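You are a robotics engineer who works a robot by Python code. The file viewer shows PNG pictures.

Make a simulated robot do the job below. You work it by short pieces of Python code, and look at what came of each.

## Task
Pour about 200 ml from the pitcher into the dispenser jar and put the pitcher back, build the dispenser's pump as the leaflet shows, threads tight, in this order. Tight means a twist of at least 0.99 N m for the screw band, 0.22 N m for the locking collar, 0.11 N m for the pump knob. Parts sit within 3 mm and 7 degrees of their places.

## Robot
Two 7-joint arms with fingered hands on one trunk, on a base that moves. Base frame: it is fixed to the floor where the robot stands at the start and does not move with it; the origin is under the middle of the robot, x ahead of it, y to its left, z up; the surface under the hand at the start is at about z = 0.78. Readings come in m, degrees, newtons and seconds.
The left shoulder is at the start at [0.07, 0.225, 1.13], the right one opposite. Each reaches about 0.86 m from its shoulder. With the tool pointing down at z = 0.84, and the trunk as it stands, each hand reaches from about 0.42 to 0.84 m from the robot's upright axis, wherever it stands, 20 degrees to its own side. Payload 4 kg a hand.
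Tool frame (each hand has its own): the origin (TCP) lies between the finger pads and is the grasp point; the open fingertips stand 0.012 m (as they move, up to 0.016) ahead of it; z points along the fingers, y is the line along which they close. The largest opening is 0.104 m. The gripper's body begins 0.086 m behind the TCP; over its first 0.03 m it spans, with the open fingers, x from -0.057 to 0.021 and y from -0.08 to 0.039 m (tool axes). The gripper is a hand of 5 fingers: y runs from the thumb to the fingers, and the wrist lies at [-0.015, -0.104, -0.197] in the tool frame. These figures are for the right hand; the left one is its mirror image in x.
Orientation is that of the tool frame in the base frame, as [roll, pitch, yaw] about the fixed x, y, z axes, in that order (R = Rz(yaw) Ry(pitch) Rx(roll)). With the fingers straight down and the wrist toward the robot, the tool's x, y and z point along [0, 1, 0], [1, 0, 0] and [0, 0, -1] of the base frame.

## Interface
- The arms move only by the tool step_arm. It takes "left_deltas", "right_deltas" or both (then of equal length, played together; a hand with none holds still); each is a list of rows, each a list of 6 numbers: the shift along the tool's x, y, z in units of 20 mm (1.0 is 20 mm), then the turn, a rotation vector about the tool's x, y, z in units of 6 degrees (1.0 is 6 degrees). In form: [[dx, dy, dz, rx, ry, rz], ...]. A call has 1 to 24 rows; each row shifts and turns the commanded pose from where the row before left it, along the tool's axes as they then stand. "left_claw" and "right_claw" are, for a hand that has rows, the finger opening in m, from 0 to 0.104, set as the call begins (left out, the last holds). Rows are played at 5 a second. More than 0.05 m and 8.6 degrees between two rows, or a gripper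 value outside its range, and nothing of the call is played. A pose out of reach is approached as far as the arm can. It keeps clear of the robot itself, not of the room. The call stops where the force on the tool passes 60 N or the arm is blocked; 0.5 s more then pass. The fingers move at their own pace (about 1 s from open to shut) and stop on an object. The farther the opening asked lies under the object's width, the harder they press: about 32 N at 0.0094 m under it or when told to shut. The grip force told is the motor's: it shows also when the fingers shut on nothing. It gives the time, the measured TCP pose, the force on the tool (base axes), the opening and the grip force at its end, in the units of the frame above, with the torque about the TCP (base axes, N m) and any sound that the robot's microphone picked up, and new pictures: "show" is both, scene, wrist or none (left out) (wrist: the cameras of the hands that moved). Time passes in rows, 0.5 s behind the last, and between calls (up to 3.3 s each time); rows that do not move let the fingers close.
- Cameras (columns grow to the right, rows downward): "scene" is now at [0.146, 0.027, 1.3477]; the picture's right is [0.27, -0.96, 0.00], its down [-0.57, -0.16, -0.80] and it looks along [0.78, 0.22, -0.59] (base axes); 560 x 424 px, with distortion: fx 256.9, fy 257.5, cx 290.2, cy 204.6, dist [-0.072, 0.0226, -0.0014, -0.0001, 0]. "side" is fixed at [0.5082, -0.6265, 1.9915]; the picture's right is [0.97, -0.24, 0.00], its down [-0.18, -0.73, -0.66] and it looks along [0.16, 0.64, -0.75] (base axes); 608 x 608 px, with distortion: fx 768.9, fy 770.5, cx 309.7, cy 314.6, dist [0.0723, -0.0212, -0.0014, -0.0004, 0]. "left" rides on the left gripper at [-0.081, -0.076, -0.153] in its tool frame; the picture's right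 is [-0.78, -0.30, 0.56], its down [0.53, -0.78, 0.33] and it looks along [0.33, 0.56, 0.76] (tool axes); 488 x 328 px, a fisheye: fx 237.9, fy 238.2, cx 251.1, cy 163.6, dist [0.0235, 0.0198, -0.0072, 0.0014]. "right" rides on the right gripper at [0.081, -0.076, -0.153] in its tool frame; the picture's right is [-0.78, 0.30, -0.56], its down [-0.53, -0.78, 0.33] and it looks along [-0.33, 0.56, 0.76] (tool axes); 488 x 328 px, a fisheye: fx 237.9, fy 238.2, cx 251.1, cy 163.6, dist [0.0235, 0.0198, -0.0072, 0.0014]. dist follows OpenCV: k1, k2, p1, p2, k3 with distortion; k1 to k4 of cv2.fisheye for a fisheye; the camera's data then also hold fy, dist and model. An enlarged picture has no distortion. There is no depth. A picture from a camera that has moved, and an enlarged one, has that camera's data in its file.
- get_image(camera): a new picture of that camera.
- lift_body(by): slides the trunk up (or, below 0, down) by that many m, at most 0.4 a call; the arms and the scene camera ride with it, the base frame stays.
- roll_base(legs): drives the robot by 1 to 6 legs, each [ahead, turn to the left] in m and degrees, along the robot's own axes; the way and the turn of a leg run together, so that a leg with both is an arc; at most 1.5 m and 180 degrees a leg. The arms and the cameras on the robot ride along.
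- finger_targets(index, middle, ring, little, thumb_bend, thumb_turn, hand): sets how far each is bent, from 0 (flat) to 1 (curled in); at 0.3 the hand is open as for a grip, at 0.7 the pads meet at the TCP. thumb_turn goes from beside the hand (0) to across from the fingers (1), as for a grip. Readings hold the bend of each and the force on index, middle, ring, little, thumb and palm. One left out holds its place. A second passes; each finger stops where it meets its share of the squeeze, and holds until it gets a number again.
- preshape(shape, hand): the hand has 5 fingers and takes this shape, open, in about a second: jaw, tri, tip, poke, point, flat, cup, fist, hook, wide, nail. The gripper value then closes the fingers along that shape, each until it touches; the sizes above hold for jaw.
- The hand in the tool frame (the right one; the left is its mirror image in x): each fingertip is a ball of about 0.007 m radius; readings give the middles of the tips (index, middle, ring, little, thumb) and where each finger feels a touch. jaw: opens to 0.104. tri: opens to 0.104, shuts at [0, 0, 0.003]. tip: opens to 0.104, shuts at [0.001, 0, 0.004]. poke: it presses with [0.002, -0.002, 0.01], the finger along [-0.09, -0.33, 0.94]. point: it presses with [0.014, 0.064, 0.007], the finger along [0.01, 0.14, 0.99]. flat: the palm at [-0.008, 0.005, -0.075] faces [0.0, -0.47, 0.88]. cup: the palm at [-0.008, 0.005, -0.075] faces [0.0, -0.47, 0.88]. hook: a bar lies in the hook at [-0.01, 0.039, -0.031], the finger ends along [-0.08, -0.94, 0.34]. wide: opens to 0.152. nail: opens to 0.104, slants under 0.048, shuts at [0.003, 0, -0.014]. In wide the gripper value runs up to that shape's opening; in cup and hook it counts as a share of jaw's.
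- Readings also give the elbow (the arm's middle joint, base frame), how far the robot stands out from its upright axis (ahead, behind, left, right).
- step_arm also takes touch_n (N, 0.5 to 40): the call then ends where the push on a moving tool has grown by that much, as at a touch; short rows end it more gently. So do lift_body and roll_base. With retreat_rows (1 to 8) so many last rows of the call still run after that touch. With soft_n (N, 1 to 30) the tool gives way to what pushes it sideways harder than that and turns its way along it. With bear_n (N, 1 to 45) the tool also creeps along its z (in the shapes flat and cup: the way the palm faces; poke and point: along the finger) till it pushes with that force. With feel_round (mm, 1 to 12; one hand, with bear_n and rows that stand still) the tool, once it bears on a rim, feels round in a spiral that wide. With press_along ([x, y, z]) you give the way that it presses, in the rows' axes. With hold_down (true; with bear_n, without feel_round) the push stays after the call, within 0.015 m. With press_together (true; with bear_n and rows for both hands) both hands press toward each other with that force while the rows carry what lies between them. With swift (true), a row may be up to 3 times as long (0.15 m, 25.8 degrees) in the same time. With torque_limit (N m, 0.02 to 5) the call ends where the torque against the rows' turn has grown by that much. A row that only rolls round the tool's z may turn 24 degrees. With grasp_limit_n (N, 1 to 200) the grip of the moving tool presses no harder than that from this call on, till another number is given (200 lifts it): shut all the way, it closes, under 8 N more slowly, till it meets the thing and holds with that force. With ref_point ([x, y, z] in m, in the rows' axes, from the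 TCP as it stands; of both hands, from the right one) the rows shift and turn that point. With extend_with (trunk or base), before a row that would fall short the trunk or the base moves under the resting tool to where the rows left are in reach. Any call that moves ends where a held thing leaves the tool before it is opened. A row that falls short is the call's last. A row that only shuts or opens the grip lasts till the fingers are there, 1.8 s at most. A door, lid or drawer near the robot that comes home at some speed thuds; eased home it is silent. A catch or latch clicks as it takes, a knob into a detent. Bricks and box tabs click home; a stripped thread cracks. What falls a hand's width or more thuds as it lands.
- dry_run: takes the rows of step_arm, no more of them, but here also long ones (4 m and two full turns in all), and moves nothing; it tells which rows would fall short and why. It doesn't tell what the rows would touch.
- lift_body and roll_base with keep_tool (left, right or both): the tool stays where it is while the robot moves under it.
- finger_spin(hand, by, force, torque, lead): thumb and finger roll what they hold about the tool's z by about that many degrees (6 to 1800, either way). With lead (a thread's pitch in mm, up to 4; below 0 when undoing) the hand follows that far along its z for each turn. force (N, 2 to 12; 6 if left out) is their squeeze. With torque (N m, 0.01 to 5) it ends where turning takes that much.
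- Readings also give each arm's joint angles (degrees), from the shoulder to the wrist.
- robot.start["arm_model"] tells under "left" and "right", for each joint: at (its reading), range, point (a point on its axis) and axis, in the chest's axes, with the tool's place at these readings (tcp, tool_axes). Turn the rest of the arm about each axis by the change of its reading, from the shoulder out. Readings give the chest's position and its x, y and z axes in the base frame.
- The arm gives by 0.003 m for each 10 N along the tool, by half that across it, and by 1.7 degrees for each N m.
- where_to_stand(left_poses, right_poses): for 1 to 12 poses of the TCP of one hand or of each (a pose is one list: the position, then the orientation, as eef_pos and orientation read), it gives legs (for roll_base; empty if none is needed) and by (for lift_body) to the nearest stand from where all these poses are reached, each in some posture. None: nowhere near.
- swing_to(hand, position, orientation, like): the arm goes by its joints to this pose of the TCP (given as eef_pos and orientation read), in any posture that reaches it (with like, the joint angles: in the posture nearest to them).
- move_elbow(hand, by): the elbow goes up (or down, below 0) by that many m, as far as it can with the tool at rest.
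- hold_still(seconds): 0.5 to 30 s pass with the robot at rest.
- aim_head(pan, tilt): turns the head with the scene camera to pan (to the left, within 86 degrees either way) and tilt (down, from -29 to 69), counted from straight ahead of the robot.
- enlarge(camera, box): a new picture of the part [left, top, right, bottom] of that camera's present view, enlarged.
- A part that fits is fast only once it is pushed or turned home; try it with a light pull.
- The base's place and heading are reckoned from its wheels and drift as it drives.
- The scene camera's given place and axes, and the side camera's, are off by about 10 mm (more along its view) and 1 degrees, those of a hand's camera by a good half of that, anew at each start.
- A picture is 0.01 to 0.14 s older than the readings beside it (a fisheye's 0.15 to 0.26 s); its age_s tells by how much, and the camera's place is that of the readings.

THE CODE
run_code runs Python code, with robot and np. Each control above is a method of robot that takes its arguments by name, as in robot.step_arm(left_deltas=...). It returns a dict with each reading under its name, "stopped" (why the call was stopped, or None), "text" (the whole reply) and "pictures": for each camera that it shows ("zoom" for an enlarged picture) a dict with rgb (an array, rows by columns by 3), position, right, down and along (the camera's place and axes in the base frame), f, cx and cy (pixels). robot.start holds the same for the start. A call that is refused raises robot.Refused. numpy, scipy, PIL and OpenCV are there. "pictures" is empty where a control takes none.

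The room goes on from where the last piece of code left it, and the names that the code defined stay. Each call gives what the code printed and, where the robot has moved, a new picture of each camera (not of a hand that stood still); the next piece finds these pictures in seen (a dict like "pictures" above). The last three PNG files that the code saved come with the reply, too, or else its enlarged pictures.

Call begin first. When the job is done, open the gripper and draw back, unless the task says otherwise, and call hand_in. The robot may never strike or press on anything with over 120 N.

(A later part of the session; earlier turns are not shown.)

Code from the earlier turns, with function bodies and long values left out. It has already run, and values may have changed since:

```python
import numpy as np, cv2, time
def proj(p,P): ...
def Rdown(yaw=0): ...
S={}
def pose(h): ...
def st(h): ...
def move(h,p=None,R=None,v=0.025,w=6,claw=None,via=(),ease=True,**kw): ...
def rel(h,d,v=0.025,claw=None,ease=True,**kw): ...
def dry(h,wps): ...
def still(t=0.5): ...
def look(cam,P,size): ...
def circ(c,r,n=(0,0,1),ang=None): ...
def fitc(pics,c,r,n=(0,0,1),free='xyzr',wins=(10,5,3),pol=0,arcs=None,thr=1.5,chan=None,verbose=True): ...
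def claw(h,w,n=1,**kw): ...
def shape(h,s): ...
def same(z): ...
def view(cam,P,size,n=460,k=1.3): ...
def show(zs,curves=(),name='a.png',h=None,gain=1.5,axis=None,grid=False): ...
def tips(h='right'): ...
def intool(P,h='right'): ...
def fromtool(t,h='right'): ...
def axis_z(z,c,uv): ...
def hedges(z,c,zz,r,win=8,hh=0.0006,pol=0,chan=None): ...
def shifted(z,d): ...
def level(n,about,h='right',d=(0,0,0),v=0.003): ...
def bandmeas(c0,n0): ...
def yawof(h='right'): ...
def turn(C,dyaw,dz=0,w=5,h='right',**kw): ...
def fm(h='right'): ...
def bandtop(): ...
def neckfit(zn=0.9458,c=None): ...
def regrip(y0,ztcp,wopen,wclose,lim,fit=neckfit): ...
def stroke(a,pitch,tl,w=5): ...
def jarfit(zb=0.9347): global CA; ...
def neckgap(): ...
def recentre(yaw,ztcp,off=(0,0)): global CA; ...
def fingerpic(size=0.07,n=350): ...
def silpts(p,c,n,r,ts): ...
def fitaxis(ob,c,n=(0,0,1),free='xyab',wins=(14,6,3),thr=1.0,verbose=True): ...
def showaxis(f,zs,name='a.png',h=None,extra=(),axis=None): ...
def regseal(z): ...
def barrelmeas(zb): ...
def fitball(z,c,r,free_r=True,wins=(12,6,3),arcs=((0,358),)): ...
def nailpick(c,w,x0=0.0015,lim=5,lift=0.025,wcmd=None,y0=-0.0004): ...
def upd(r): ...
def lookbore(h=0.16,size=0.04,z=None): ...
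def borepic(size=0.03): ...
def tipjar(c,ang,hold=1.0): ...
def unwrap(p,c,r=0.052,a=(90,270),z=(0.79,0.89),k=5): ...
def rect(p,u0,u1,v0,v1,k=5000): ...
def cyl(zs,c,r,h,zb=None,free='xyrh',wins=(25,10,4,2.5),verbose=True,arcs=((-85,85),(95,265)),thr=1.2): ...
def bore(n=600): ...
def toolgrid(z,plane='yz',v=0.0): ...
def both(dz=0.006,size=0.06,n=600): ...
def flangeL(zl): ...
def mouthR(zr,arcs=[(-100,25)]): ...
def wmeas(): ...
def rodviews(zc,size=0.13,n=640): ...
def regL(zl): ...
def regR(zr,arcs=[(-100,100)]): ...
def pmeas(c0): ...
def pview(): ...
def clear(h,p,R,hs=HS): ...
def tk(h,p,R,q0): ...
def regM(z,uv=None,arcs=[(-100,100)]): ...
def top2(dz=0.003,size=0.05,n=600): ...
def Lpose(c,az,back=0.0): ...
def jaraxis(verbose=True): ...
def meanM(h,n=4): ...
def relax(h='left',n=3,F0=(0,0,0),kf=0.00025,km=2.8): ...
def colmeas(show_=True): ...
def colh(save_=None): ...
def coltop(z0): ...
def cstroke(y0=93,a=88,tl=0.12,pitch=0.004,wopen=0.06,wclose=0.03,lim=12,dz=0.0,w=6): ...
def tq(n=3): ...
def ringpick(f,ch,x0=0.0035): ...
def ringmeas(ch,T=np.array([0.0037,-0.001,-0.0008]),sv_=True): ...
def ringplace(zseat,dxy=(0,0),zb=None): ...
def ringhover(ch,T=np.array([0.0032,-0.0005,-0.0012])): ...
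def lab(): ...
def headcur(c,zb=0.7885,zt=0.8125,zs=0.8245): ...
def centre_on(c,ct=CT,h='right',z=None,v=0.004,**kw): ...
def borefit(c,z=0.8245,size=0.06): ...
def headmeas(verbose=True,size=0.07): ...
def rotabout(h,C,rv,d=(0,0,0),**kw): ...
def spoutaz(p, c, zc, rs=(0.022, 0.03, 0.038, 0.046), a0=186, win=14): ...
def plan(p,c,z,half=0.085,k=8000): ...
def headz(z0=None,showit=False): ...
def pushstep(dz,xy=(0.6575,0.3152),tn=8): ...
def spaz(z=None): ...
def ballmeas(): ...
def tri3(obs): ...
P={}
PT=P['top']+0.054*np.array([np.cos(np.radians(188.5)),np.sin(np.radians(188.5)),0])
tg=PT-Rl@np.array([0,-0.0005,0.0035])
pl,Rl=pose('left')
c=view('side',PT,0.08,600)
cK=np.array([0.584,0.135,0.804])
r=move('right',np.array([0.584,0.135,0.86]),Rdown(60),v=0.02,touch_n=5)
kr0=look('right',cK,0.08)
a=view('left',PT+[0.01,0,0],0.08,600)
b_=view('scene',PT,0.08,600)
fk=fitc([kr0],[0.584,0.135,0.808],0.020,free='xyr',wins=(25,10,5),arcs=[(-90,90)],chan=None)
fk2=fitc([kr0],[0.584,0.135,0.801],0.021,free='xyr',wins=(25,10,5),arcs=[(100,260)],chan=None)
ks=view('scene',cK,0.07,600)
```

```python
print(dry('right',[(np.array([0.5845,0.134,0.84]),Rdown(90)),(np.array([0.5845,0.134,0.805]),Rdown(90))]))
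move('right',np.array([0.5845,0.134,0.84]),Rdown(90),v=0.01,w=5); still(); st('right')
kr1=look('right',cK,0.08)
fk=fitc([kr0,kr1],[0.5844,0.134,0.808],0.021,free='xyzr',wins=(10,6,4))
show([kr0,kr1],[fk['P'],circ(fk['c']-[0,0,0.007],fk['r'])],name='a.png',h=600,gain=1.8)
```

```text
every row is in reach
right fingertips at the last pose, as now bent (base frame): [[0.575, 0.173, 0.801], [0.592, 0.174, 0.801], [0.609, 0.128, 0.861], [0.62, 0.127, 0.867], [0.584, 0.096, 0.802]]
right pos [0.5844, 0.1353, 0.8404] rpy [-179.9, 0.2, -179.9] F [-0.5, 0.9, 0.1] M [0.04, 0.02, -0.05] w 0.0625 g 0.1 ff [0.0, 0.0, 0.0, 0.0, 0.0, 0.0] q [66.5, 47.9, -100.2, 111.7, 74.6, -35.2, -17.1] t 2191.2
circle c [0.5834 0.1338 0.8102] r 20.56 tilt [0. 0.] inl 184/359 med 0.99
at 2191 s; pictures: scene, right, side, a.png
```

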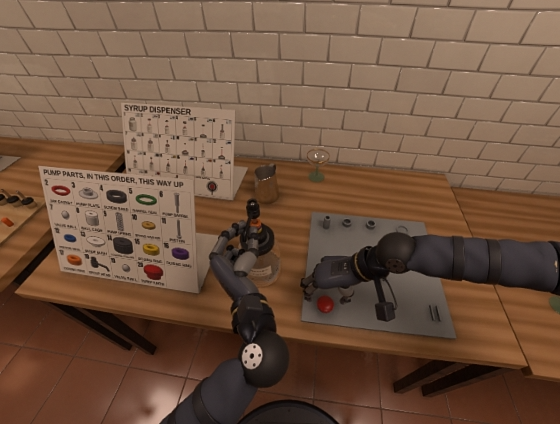

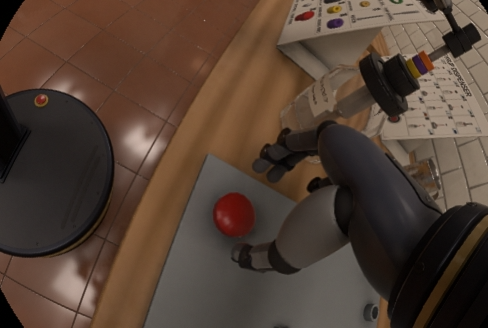

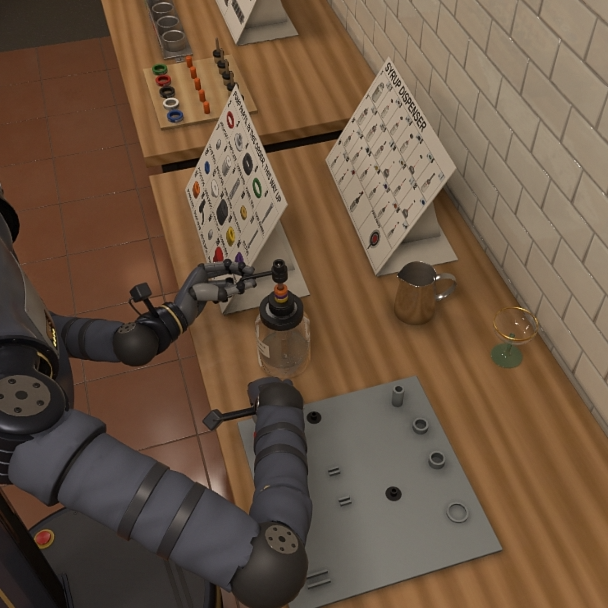

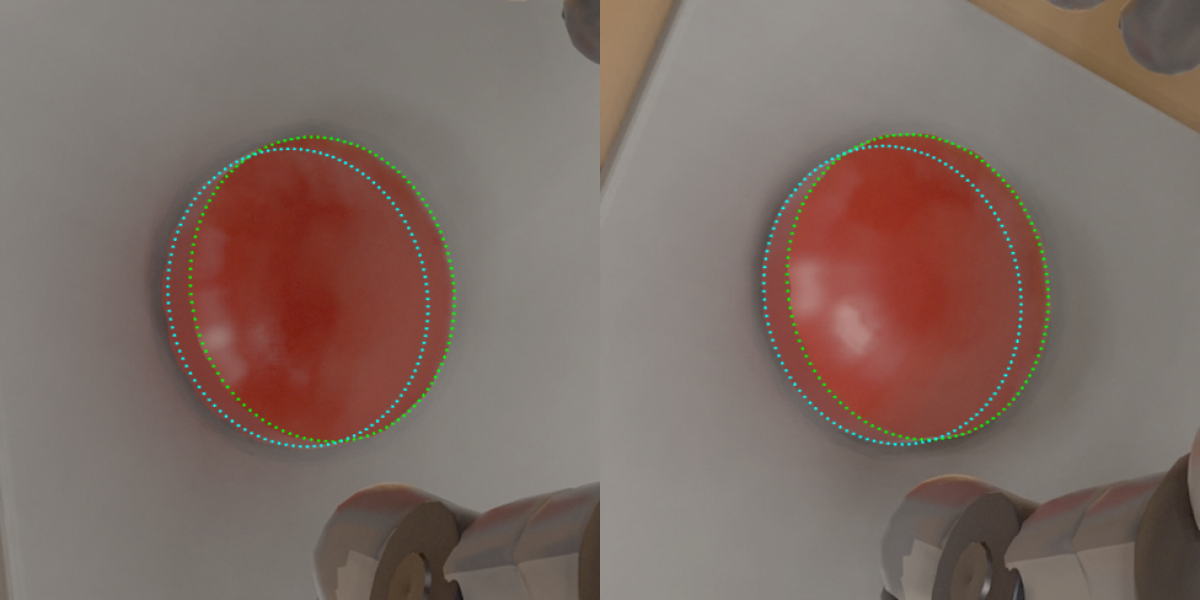

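```python
cK=np.array([0.5838,0.1339,0.809])
r=centre_on(cK,z=0.8085,v=0.004,touch_n=2.5); print(r['stopped']); still()
def knobfit(c,z,size=0.075):
    p=look('right',[c[0],c[1],z],size); g=fitc([p],[c[0],c[1],z],0.0207,free='xy',wins=(14,7,4)); return g,p
g,p=knobfit(cK,0.8095); print(intool(g['c']))
centre_on(g['c'],ct=(0.0005,-0.0009),z=0.8087,v=0.002,touch_n=2.5); still()
g,p=knobfit(cK,0.8095); print(intool(g['c']))
claw('right',0.028,8,grasp_limit_n=10); still(); st('right'); print(tips()[[0,1,4]],S['right_touch']); fm()
g2,p2=knobfit(cK,0.8095); print(intool(g2['c']))
show([p,p2,view('scene',cK,0.09,520)],[g2['P']],name='a.png',h=520,gain=1.8)
```

```text
None
circle c [0.5817 0.1352 0.8095] r 20.70 tilt [0. 0.] inl 82/173 med 1.21
[ 0.0011 -0.0003 -0.002 ]
circle c [0.5839 0.1346 0.8095] r 20.70 tilt [0. 0.] inl 110/179 med 0.74
[-0.0005 -0.0007 -0.0003]
right pos [0.5835, 0.1352, 0.8091] rpy [-179.9, 0.2, -179.9] F [-0.1, 0.8, 0.6] M [-0.02, 0.0, -0.04] w 0.0348 g 7.3 ff [2.9, 4.0, 0.1, 0.0, 7.0, 0.0] q [63.1, 46.4, -101.0, 108.0, 73.1, -32.4, -18.9] t 2198.2
[[ 0.0099  0.023   0.0037]
 [-0.0088  0.0239  0.0036]
 [ 0.0004 -0.0282  0.0031]] [[0.0075, 0.0179, 0.0041], [-0.0078, 0.0193, 0.0035], None, None, [-0.0008, -0.0217, 0.0027]]
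r yaw 90.1 z 0.8091 F [-0.1, 0.8, 0.6] M [-0.02, 0.0, -0.04] g 7.3 ff [2.9, 4.0, 0.1, 0.0, 7.0, 0.0] | L F [-0.7, 0.0, 0.0] M [-0.03, -0.04, -0.01]
circle c [0.5845 0.1336 0.8095] r 20.70 tilt [0. 0.] inl 96/169 med 0.77
[-0.001  -0.0016 -0.0004]
at 2198 s; pictures: scene, right, side, a.png
```

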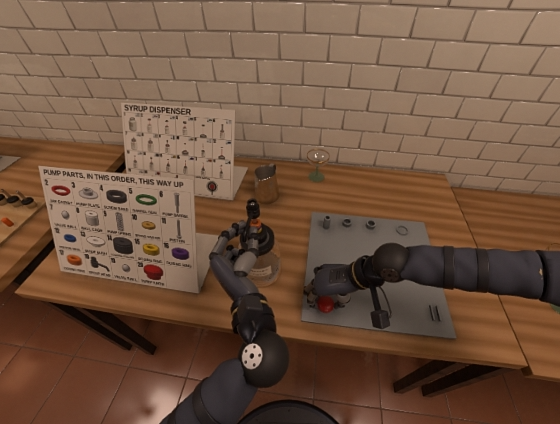

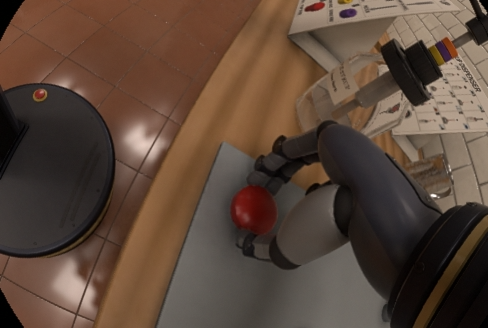

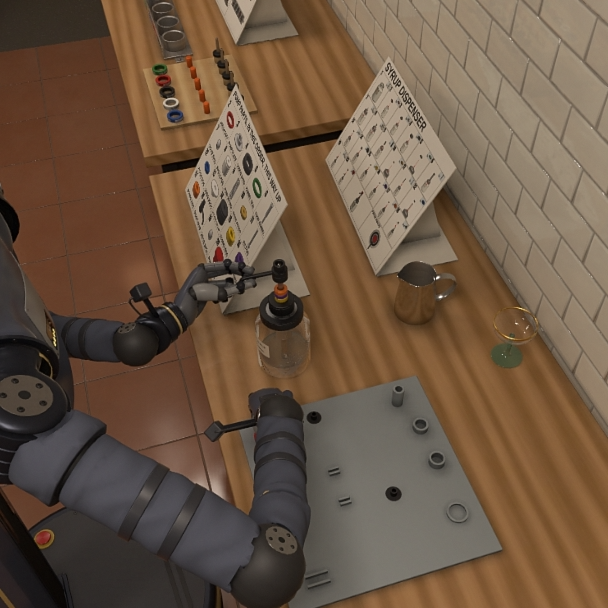

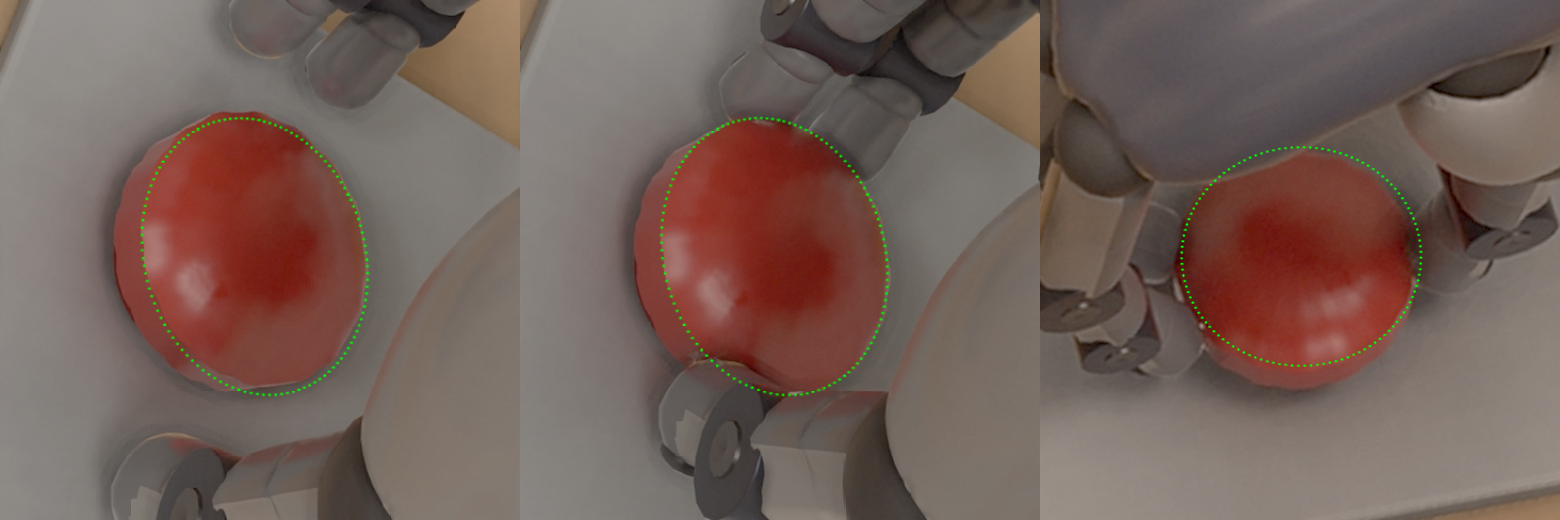

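```python
claw('right',0.026,3,grasp_limit_n=12)
kref=look('right',fromtool([0,0,0.003]),0.075)
rel('right',[0,0,0.02],v=0.004); still(); fm(); print(tips()[[0,1,4]],S['right_touch'])
k1=look('right',fromtool([0,0,0.003]),0.075)
HT=np.array([0.6578,0.3168,1.0508])
wps=[(np.array([0.62,0.14,0.95]),Rdown(90)),(np.array([0.65,0.18,1.10]),Rdown(90)),(np.array([HT[0],HT[1],1.10]),Rdown(90))]
print(dry('right',wps))
show([kref,k1],name='a.png',h=520,gain=1.8)
```

```text
r yaw 90.1 z 0.8295 F [0.2, -0.1, -0.7] M [-0.01, 0.0, 0.01] g 8.8 ff [4.1, 3.9, 0.1, 0.0, 8.0, 0.0] | L F [0.5, -0.8, 1.0] M [0.02, -0.02, 0.01]
[[ 0.0099  0.023   0.0037]
 [-0.0088  0.0239  0.0036]
 [ 0.0004 -0.0282  0.0031]] [[0.0066, 0.0177, 0.0033], [-0.0082, 0.019, 0.0045], None, None, [-0.0007, -0.0221, 0.0026]]
every row is in reach
right fingertips at the last pose, as now bent (base frame): [[0.649, 0.34, 1.095], [0.667, 0.341, 1.095], [0.683, 0.313, 1.165], [0.695, 0.312, 1.17], [0.658, 0.29, 1.096]]
at 2205 s; pictures: scene, right, side, a.png
```

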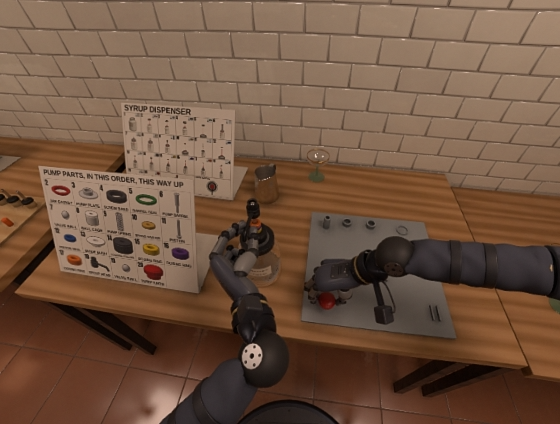

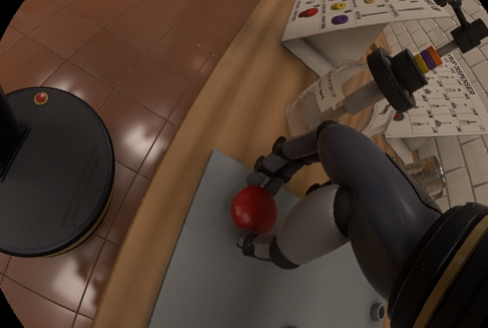

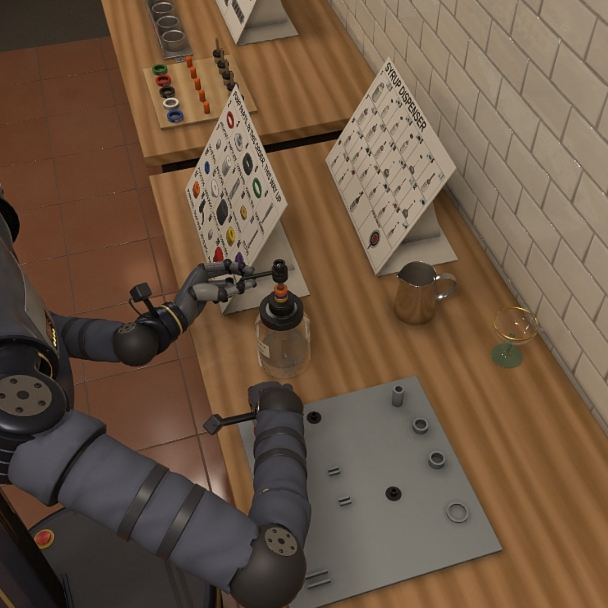

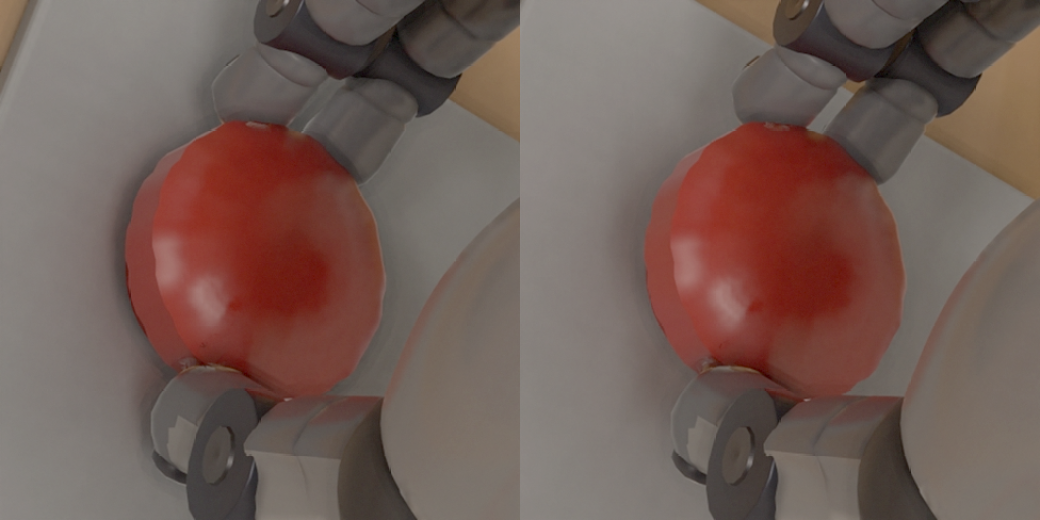

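```python
r=move('right',wps[-1][0],wps[-1][1],v=0.025,via=wps[:-1]); print(r['stopped'])
KT=np.array([-0.0005,-0.0012,0.0206])
r=centre_on(HT,ct=KT,z=1.080,v=0.005,touch_n=2); still(); st('right'); st('left')
def kviews(size=0.075):
    kb=fromtool(KT); mid=(kb+HT)/2+[0,0,0.003]
    return kb,view('left',mid,size,600),view('scene',mid,size,600),view('side',mid,size,600),view('right',mid,size,600)
kb,L,Sc,Sd,Rr=kviews(); print(kb)
show([L,Sc,Rr],[circ(kb,0.0145),circ(HT,0.0106)],name='a.png',h=520,gain=1.8)
```

```text
None
right pos [0.6562, 0.3186, 1.0798] rpy [-179.7, -0.4, -179.9] F [0.1, -0.2, -0.2] M [-0.01, -0.01, 0.0] w 0.0337 g 8.5 ff [4.9, 3.6, 0.0, 0.0, 7.9, 0.1] q [92.0, 18.5, -87.1, 89.5, 98.5, -57.3, -10.5] t 2213.8
left pos [0.6017, 0.3111, 1.0337] rpy [-14.9, 89.7, -19.9] F [0.4, 0.3, 0.2] M [-0.04, -0.01, 0.01] w 0.0068 g 0.1 ff [0.0, 0.1, 0.0, 0.0, 0.0, 0.0] q [-6.0, 8.9, -49.2, 122.7, 98.1, 73.4, -22.8] t 2213.8
[0.6566 0.3173 1.0592]
at 2214 s; pictures: scene, right, side, a.png
```

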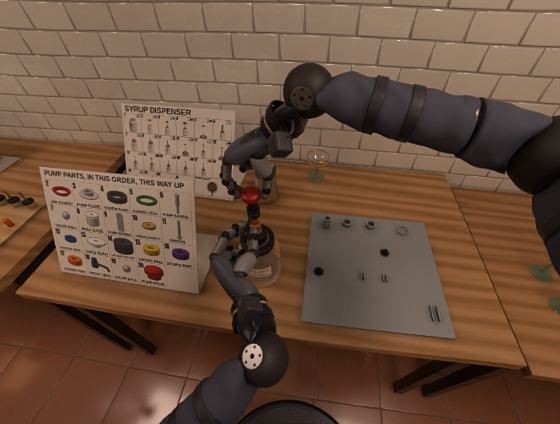

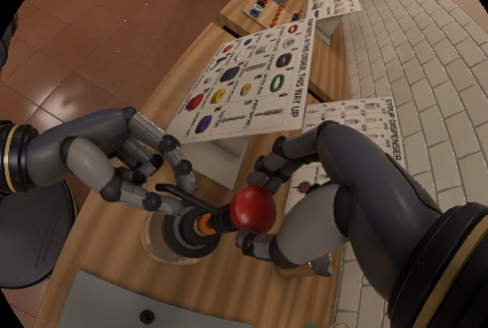

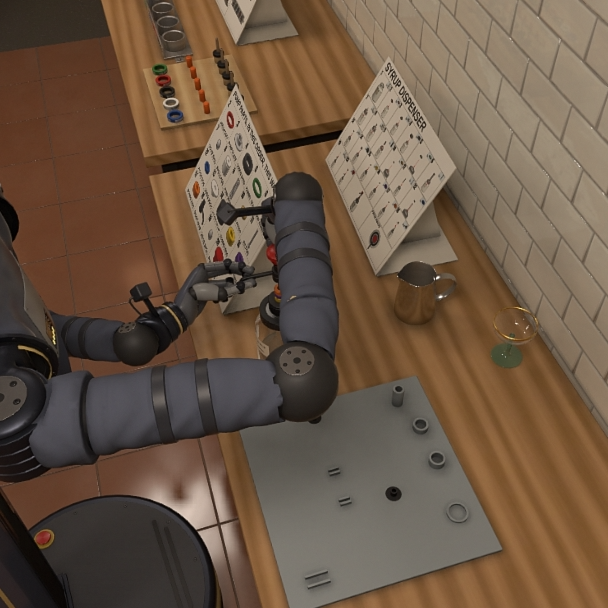

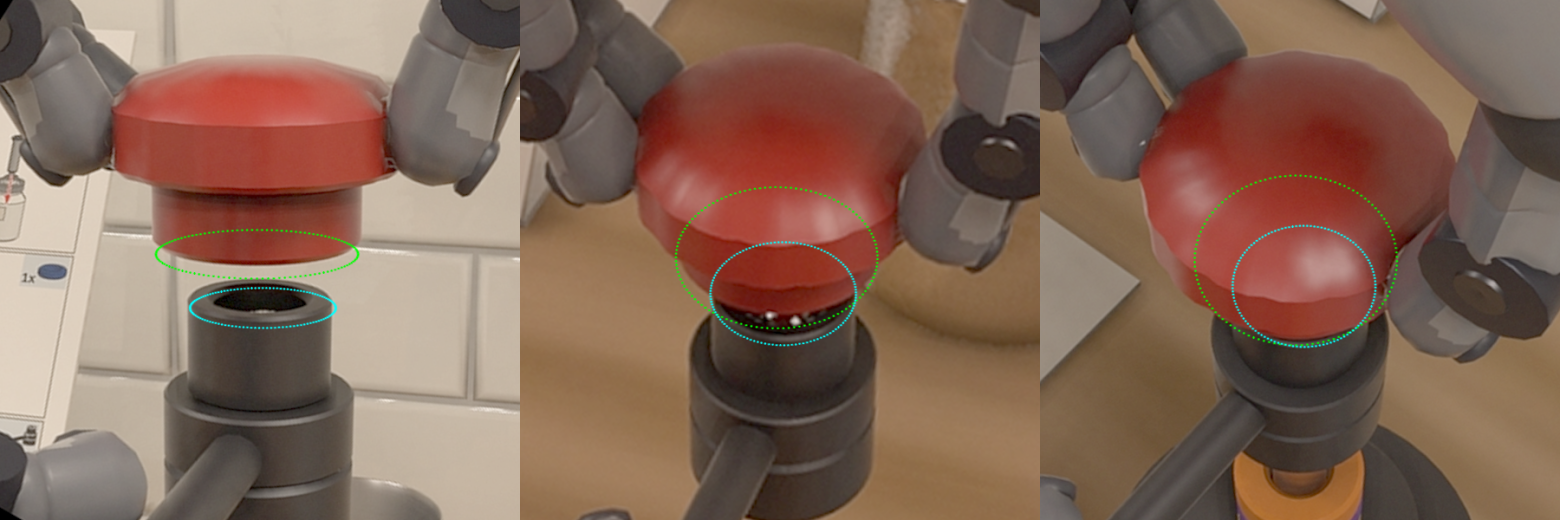

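```python
for nm,z in (('L',L),('S',Sc),('R',Rr),('D',Sd)):
    d=z['position']-HT; print(nm,'az %.0f el %.0f'%(np.degrees(np.arctan2(d[1],d[0]))%360,np.degrees(np.arctan2(d[2],np.hypot(*d[:2])))))
print(hedges(L,HT,1.063,0.015,win=20)[:2],hedges(L,HT,1.044,0.0105,win=15)[:2])
zr=pose('right')[0][2]
for z in (Sc,Rr):
    g=fitc([z],np.r_[HT[:2],zr+0.0015],0.0207,free='xy',wins=(20,8,4),arcs=[(-60,50)]); h_=fitc([z],np.r_[HT[:2],1.0365],0.0138,free='xy',wins=(12,6,3),arcs=[(130,290)]); print(g['c']-h_['c'])
show([Sd],[circ(np.r_[HT[:2],zr+0.0015],0.0207),circ(np.r_[HT[:2],1.0365],0.0138),circ(np.r_[HT[:2],1.0145],0.0138),circ(np.r_[HT[:2],1.0508],0.0106)],name='a.png',h=700,gain=1.8)
```

```text
L az 198 el 16
S az 203 el 45
R az 221 el 58
D az 261 el 45
(np.float64(-0.0007602031607988321), np.float64(0.0148609483008155)) (np.float64(-0.0005076087782272052), np.float64(0.010468344527894097))
circle c [0.6569 0.3167 1.0813] r 20.70 tilt [0. 0.] inl 40/54 med 0.46
circle c [0.6591 0.3174 1.0365] r 13.80 tilt [0. 0.] inl 38/51 med 0.53
[-0.0022 -0.0007  0.0448]
circle c [0.6566 0.3167 1.0813] r 20.70 tilt [0. 0.] inl 31/50 med 0.42
circle c [0.6583 0.3182 1.0365] r 13.80 tilt [0. 0.] inl 13/26 med 0.89
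[-0.0017 -0.0014  0.0448]
at 2214 s; pictures: a.png
```

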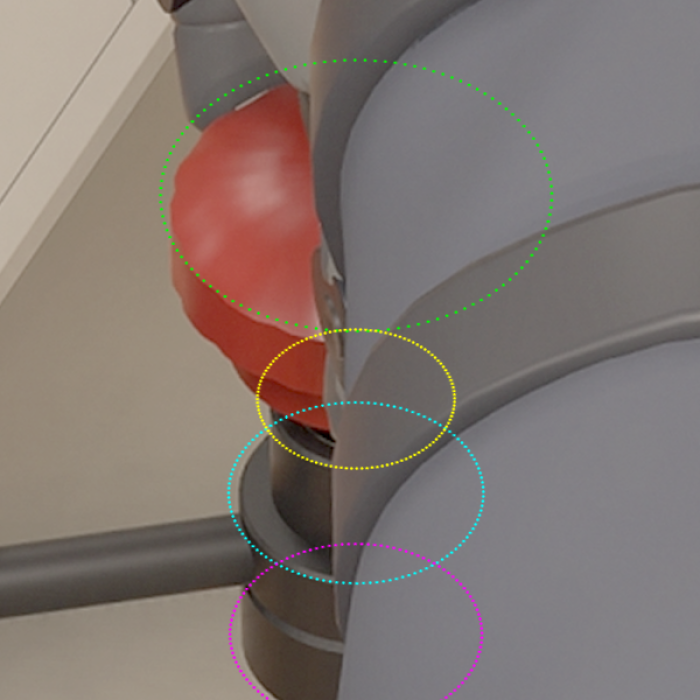

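```python
rel('right',[0.0002,-0.0002,-0.007],v=0.002,touch_n=2); 
r=rel('right',[0,0,-0.012],v=0.001,ease=False,touch_n=2); print(r['stopped']); still(); fm(); st('right')
def kgap(size=0.06,n=600):
    L=view('left',np.r_[HT[:2],1.05],size,n); return L
L=kgap(); 
def zmarks(L,c=None):
    c=HT if c is None else c
    cur=[circ(np.r_[c[:2],z],0.015,ang=np.radians(np.arange(190,206,1))) for z in np.arange(1.035,1.066,0.005)]
    return cur
try: show([L],zmarks(L),name='a.png',h=600,gain=1.8)
except Exception as e: print(e); show([L],name='a.png',h=600,gain=1.8)
```

```text
STOPPED: stopped in row 9 (right hand): the force on the tool changed by as much as was asked; the commanded pose now lies on the row's line, as far along as the tool got
stopped in row 9 (right hand): the force on the tool changed by as much as was asked; the commanded pose now lies on the row's line, as far along as the tool got
r yaw 90.1 z 1.0672 F [-0.1, 0.2, -0.2] M [-0.02, -0.01, 0.01] g 8.9 ff [4.8, 3.6, 0.1, 0.0, 7.9, 0.0] | L F [0.7, 0.5, -0.7] M [0.0, 0.01, 0.0]
right pos [0.6578, 0.3192, 1.0672] rpy [-179.7, -0.4, -179.9] F [-0.1, 0.2, -0.2] M [-0.02, -0.01, 0.01] w 0.0334 g 8.9 ff [4.8, 3.6, 0.1, 0.0, 7.9, 0.0] q [90.7, 18.5, -87.6, 89.5, 97.4, -56.4, -10.7] t 2218.2
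at 2218 s; pictures: scene, right, side, a.png
```

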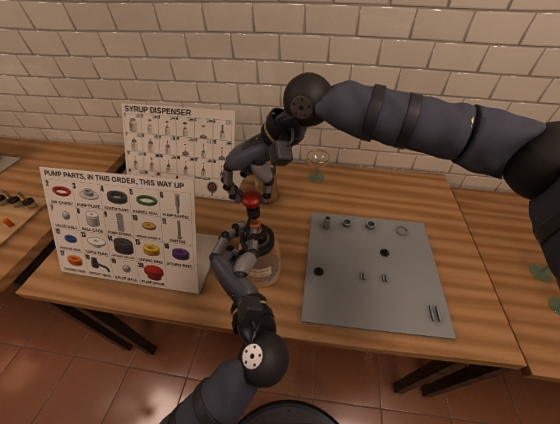

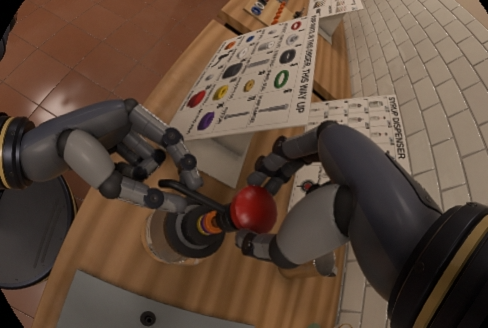

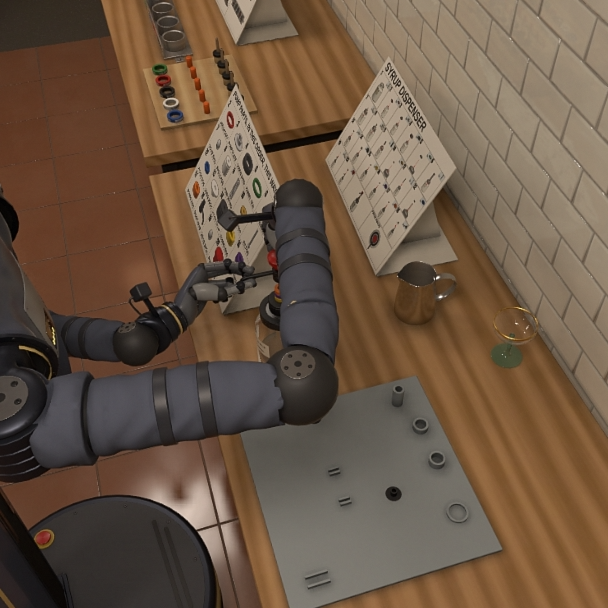

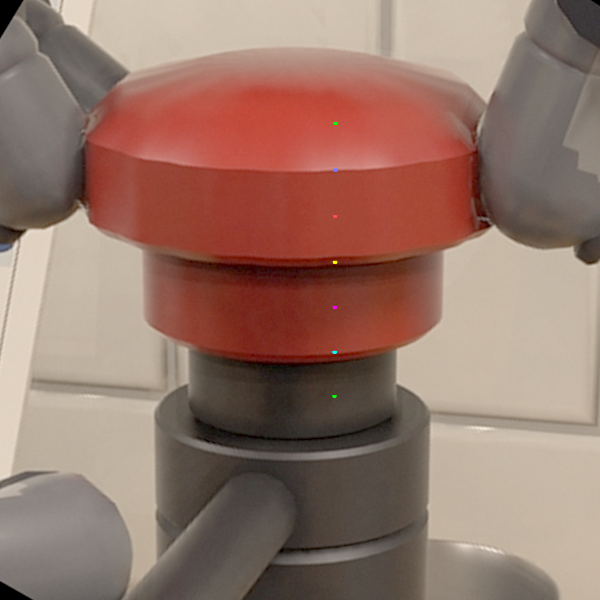

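```python
def gapmm(L):
    # vertical profile down the front of skirt and head
    l=L['position']-HT; az=np.arctan2(l[1],l[0]); zs=np.arange(1.075,1.028,-0.0001)
    prof=0
    for da in (0.25,0.35,0.45):
        Pp=np.c_[np.full(len(zs),HT[0]+0.0145*np.cos(az+da)),np.full(len(zs),HT[1]+0.0145*np.sin(az+da)),zs]; uv=proj(L,Pp).astype(np.float32)
        prof=prof+cv2.remap(L['rgb'],uv[None,:,0],uv[None,:,1],cv2.INTER_LINEAR)[0].astype(float)/3
    red=prof[:,0]/(prof[:,1]+prof[:,2]+1)*2; idx=np.where(red>1.9)[0]
    return zs[idx[-1]] if len(idx) else None
print('skirt bottom',gapmm(L))
KC=np.array([-0.0005,-0.0012,0.0])
r=rel('right',[0,0,-0.001],v=0.001,touch_n=3); still(); fm()
r=turn(fromtool(KC),-66,dz=0,w=3.5,torque_limit=0.10,bear_n=3); print(r['stopped']); still(); fm(); st('left')
L=kgap(); print('skirt bottom',gapmm(L)); Sc=view('scene',PT+[0.025,0,0.005],0.11,600)
show([L,Sc],name='a.png',h=600,gain=1.8)
```

```text
skirt bottom 1.047900000000003
r yaw 90.1 z 1.067 F [-0.2, 0.5, 1.9] M [0.03, 0.01, -0.02] g 12.5 ff [4.7, 4.6, 0.0, 0.1, 9.0, 0.0] | L F [-0.2, 0.8, -0.7] M [-0.01, -0.03, 0.0]
None
r yaw 23.9 z 1.0684 F [-0.3, -0.3, 2.7] M [0.0, 0.0, 0.0] g 12.0 ff [6.1, 5.6, 0.0, 0.0, 11.3, 0.0] | L F [0.1, -0.3, 0.9] M [-0.02, 0.0, -0.01]
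left pos [0.6014, 0.3112, 1.0338] rpy [-14.9, 89.7, -19.9] F [0.1, -0.3, 0.9] M [-0.02, 0.0, -0.01] w 0.0064 g 0.0 ff [0.5, 0.3, 0.0, 0.0, 0.0, 0.0] q [-6.0, 8.9, -49.2, 122.7, 98.1, 73.4, -22.8] t 2224.0
skirt bottom 1.028700000000005
at 2224 s; pictures: scene, right, side, a.png
```

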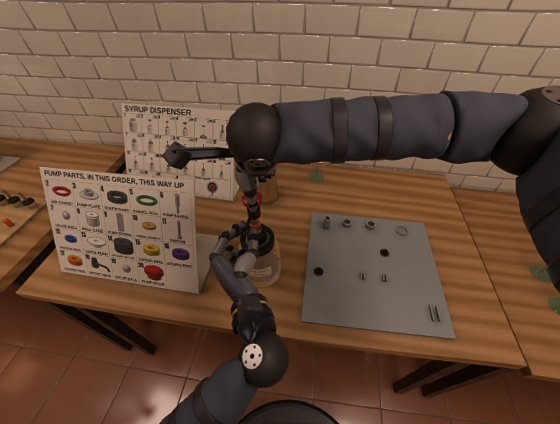

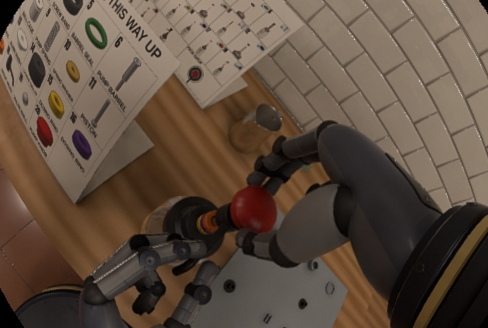

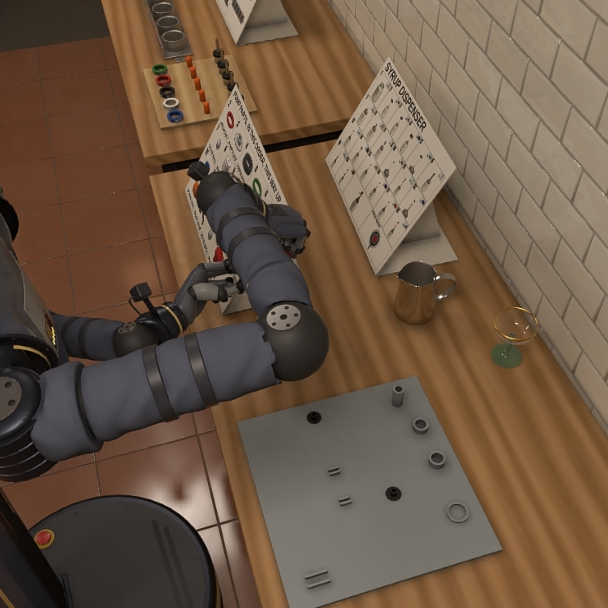

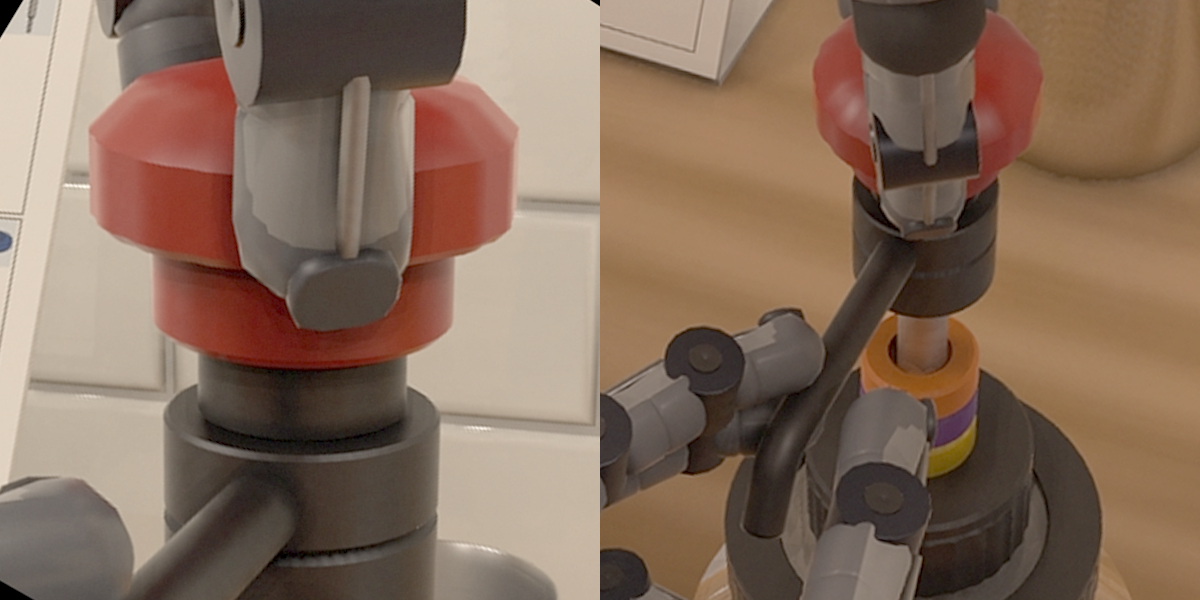

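```python
def gapmm(L):
    l=L['position']-HT; az=np.arctan2(l[1],l[0]); zs=np.arange(1.056,1.028,-0.0001); out=[]
    o=hedges(L,HT,1.032,0.014,win=30); c=HT+o[0]*o[2]
    for da in (-0.3,-0.15,0.0,0.15):
        Pp=np.c_[np.full(len(zs),c[0]+0.0145*np.cos(az+da)),np.full(len(zs),c[1]+0.0145*np.sin(az+da)),zs]; uv=proj(L,Pp).astype(np.float32)
        im=cv2.GaussianBlur(L['rgb'],(0,0),1.2); prof=cv2.remap(im,uv[None,:,0],uv[None,:,1],cv2.INTER_LINEAR)[0].astype(float)
        red=prof[:,0]-prof[:,1]; idx=np.where(red>22)[0]; out.append(zs[idx[-1]] if len(idx) else np.nan)
    return float(np.nanmedian(out)),round(o[0]*1000,1)
KN=np.array([0.6578,0.3176])   # nominal axis for the right hand
def kback(y0=92,wopen=0.054):
    claw('right',wopen,3); turn(fromtool(KC),y0-yawof(),w=8.4); still()
    L=kgap(); zb,lat=gapmm(L)
    return L,zb,lat
def kstroke(a=70,tl=0.08,pitch=0.003,lim=12,y0=92,w=5):
    L,zb,lat=kback(y0)
    centre_on(np.r_[KN,0],ct=KC,z=zb+DZK,v=0.003,touch_n=3)
    claw('right',0.026,6,grasp_limit_n=lim); still(); F=np.array(S['right_mean force']); tc=[None if t is None else t[2] for t in S['right_touch']]
    y1=yawof(); r=turn(fromtool(KC),-a,dz=-pitch*a/360,w=w,torque_limit=tl); still()
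    print('zb %.4f lat %.1f'%(zb,lat),'startF',F,'turned %.0f'%(y1-yawof()),'endF',S['right_mean force'],'Mz',S['right_moment'][2],'Lff',S['left_finger forces'][:2],'Rff',np.array(S['right_finger forces'])[[0,1,4]],'STOP' if r['stopped'] else '')
    return r,L
L,zb,lat=kback(); print(zb,lat,pose('right')[0]); DZK=1.0672-1.0479
show([L],name='a.png',h=600,gain=1.8)
```

```text
1.047200000000001 -0.4 [0.6569 0.3165 1.0663]
at 2228 s; pictures: scene, right, side, a.png
```

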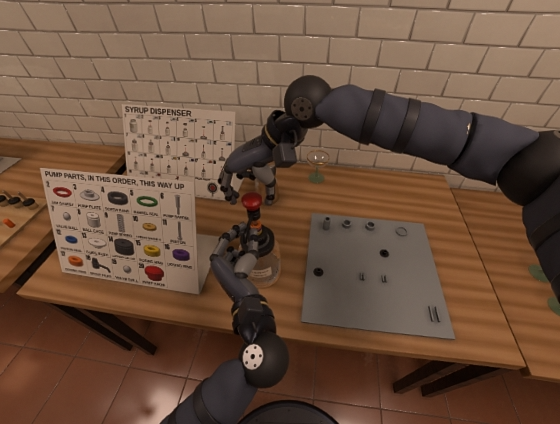

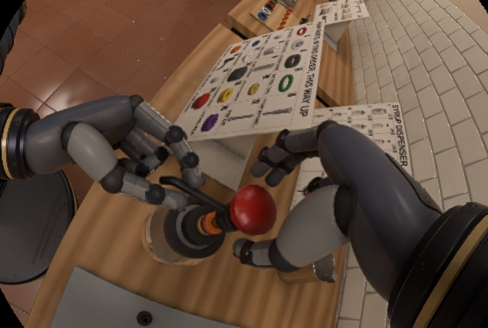

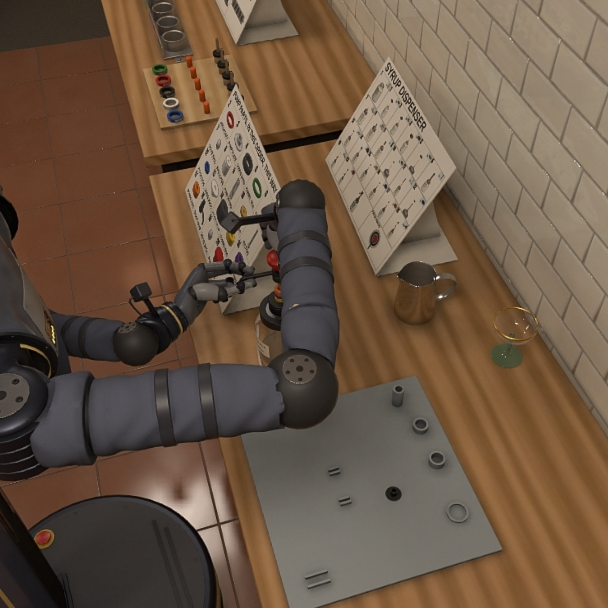

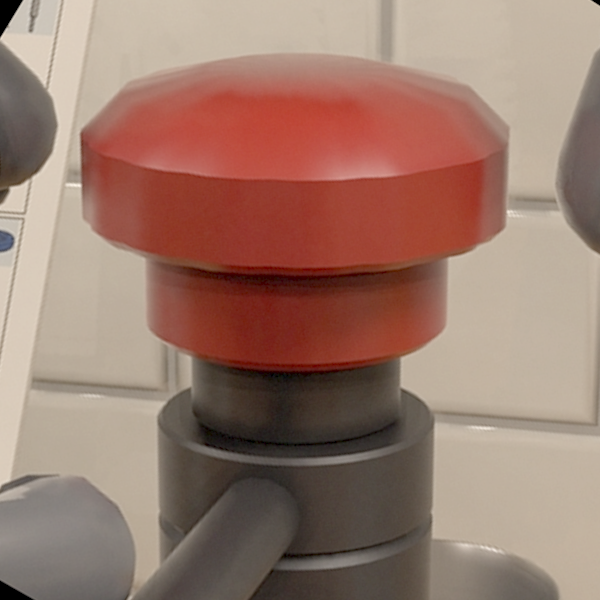

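```python
for i in range(4):
    r,L=kstroke()
    if r['stopped']: print(r['stopped']); break
L,zb,lat=kback(); print(zb,lat); st('right')
Sc=view('scene',PT+[0.025,0,0.005],0.11,600); show([L,Sc],name='a.png',h=600,gain=1.8)
```

```text
zb 1.0473 lat -0.4 startF [ 0.06 -0.53  0.24] turned 70 endF [-0.21, -0.57, -0.03] Mz 0.0 Lff [0.8, 0.1] Rff [ 7.   4.9 11.7] 
zb 1.0447 lat 0.1 startF [ 0.46 -0.4  -0.42] turned 70 endF [0.13, -0.66, 0.12] Mz 0.03 Lff [0.9, 0.1] Rff [ 6.7  4.8 11.1] 
zb 1.0444 lat 0.0 startF [-0.15 -0.13  0.05] turned 70 endF [-0.81, -0.58, 0.02] Mz 0.02 Lff [0.6, 0.0] Rff [ 5.2  4.9 10.2] 
zb 1.0441 lat -0.0 startF [ 0.23 -0.16  0.33] turned 70 endF [-0.31, -0.32, -0.2] Mz 0.01 Lff [1.2, 0.0] Rff [ 5.1  5.2 11.1] 
1.0437000000000014 -0.0
right pos [0.6547, 0.3179, 1.0625] rpy [179.7, -0.7, -178.0] F [-1.0, -0.6, -0.5] M [-0.02, -0.04, 0.05] w 0.0543 g 0.0 ff [0.0, 0.0, 0.0, 0.0, 0.1, 0.1] q [93.4, 18.6, -92.4, 89.2, 102.5, -52.5, -14.4] t 2276.2
at 2276 s; pictures: scene, right, side, a.png
```

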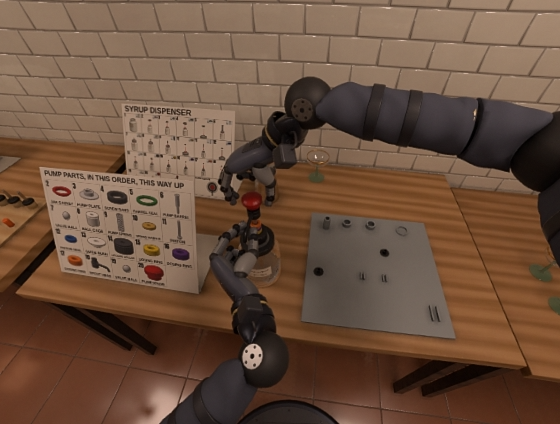

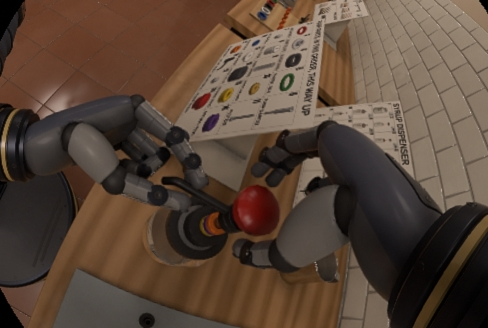

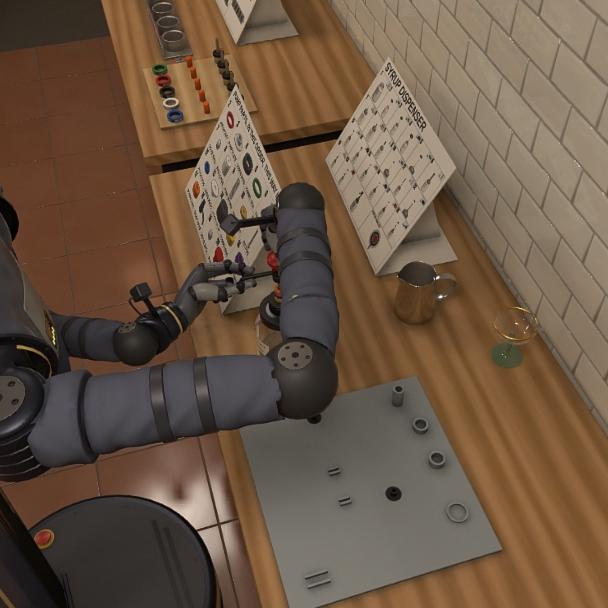

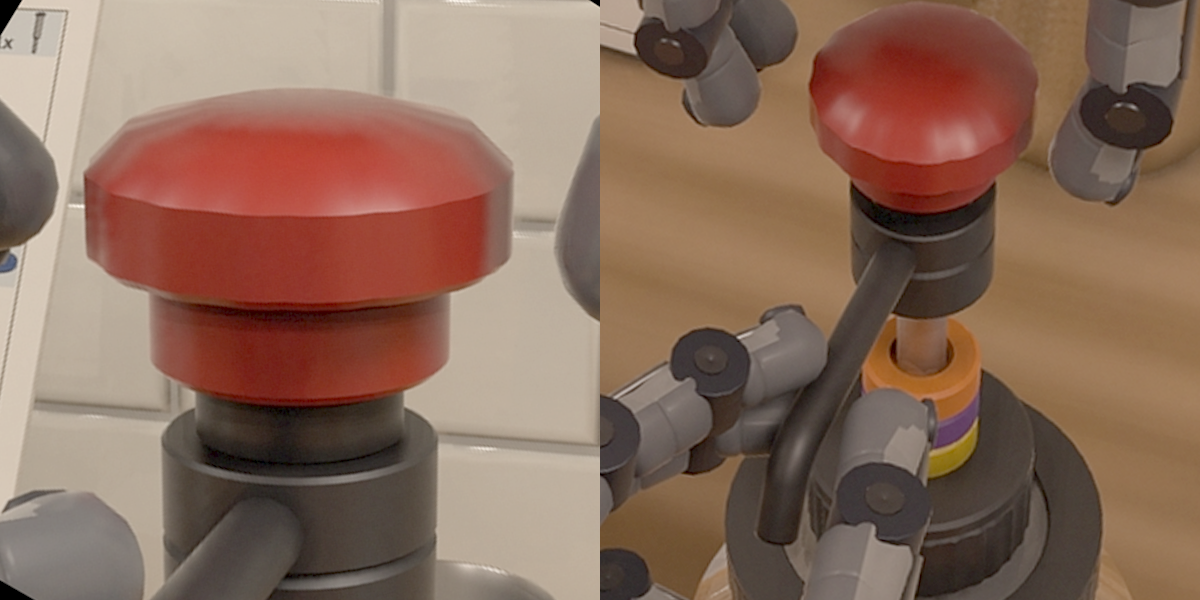

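```python
TURN=[346.]
def gap2(L):
    im=cv2.GaussianBlur(L['rgb'],(0,0),1.0).astype(float); col=im[:,300:345].mean(1)
    red=col[:,0]-col[:,1]; y1=np.where(red[:500]>22)[0][-1]
    g=col[:,1]; seg=np.arange(y1+3,min(y1+100,590)); sc=g[seg]-0.5*(g[seg-6]+g[seg+6]); y2=seg[np.argmax(sc)]
    return (y2-y1)/10.2
def kstroke(a=70,tl=0.08,pitch=0.0025,lim=12,y0=92,w=5):
    L,zb,lat=kback(y0)
    centre_on(np.r_[KN,0],ct=KC,z=1.0670-pitch*TURN[0]/360,v=0.003,touch_n=3)
    claw('right',0.026,6,grasp_limit_n=lim); still(); F=np.array(S['right_mean force'])
    y1=yawof(); r=turn(fromtool(KC),-a,dz=-pitch*a/360,w=w,torque_limit=tl); still(); TURN[0]+=y1-yawof()
    print('gap %.1f lat %.1f'%(gap2(L),lat),'startF',F,'turned %.0f'%(y1-yawof()),'endF',S['right_mean force'],'Mz',S['right_moment'][2],'Lff',S['left_finger forces'][:2],'Rff',np.array(S['right_finger forces'])[[0,1,4]],'STOP' if r['stopped'] else '')
    return r,L
print(gap2(L))
for i in range(6):
    r,L=kstroke()
    if r['stopped']: print(r['stopped']); break
st('right'); print(TURN)
if not r['stopped']: L,zb,lat=kback(); print(gap2(L))
else: L=kgap()
Sc=view('scene',PT+[0.025,0,0.005],0.11,600); show([L,Sc],name='a.png',h=600,gain=1.8)
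```

```text
7.450980392156863
gap 7.5 lat 0.1 startF [ 0.16 -0.49  0.07] turned 70 endF [-0.16, -0.4, 0.14] Mz -0.03 Lff [1.1, 0.1] Rff [ 5.7  5.3 11.1] 
gap 7.1 lat 0.2 startF [ 0.05 -0.59  0.13] turned 70 endF [-0.22, -0.27, 0.26] Mz 0.01 Lff [0.5, 0.1] Rff [ 5.2  5.7 10.8] 
gap 6.7 lat 0.3 startF [ 0.09 -0.22  0.29] turned 70 endF [-0.01, -0.51, -0.2] Mz 0.03 Lff [0.4, 0.2] Rff [ 5.7  5.7 10.8] 
gap 6.3 lat 0.4 startF [0.48 0.19 0.23] turned 70 endF [-0.44, 0.0, -0.19] Mz 0.05 Lff [0.7, 0.0] Rff [ 5.5  5.2 11.1] 
gap 6.0 lat 0.4 startF [-0.19 -0.37 -0.08] turned 70 endF [0.39, -0.11, 0.09] Mz 0.06 Lff [0.9, 0.1] Rff [ 5.8  5.4 10.9] 
gap 5.7 lat 0.4 startF [-0.06  0.22  0.05] turned 70 endF [-0.58, -0.43, -0.11] Mz 0.03 Lff [1.1, 0.1] Rff [ 6.4  4.5 12.1] 
right pos [0.6607, 0.3191, 1.064] rpy [179.1, -0.2, 112.2] F [-1.7, -1.2, 0.9] M [-0.02, -0.01, 0.03] w 0.0339 g 11.9 ff [6.4, 4.5, 0.0, 0.1, 12.1, 0.0] q [114.4, 6.3, -113.3, 101.9, 69.5, -61.9, 93.0] t 2343.8
[np.float64(765.900174990809)]
5.196078431372549
at 2348 s; pictures: scene, side, a.png
```

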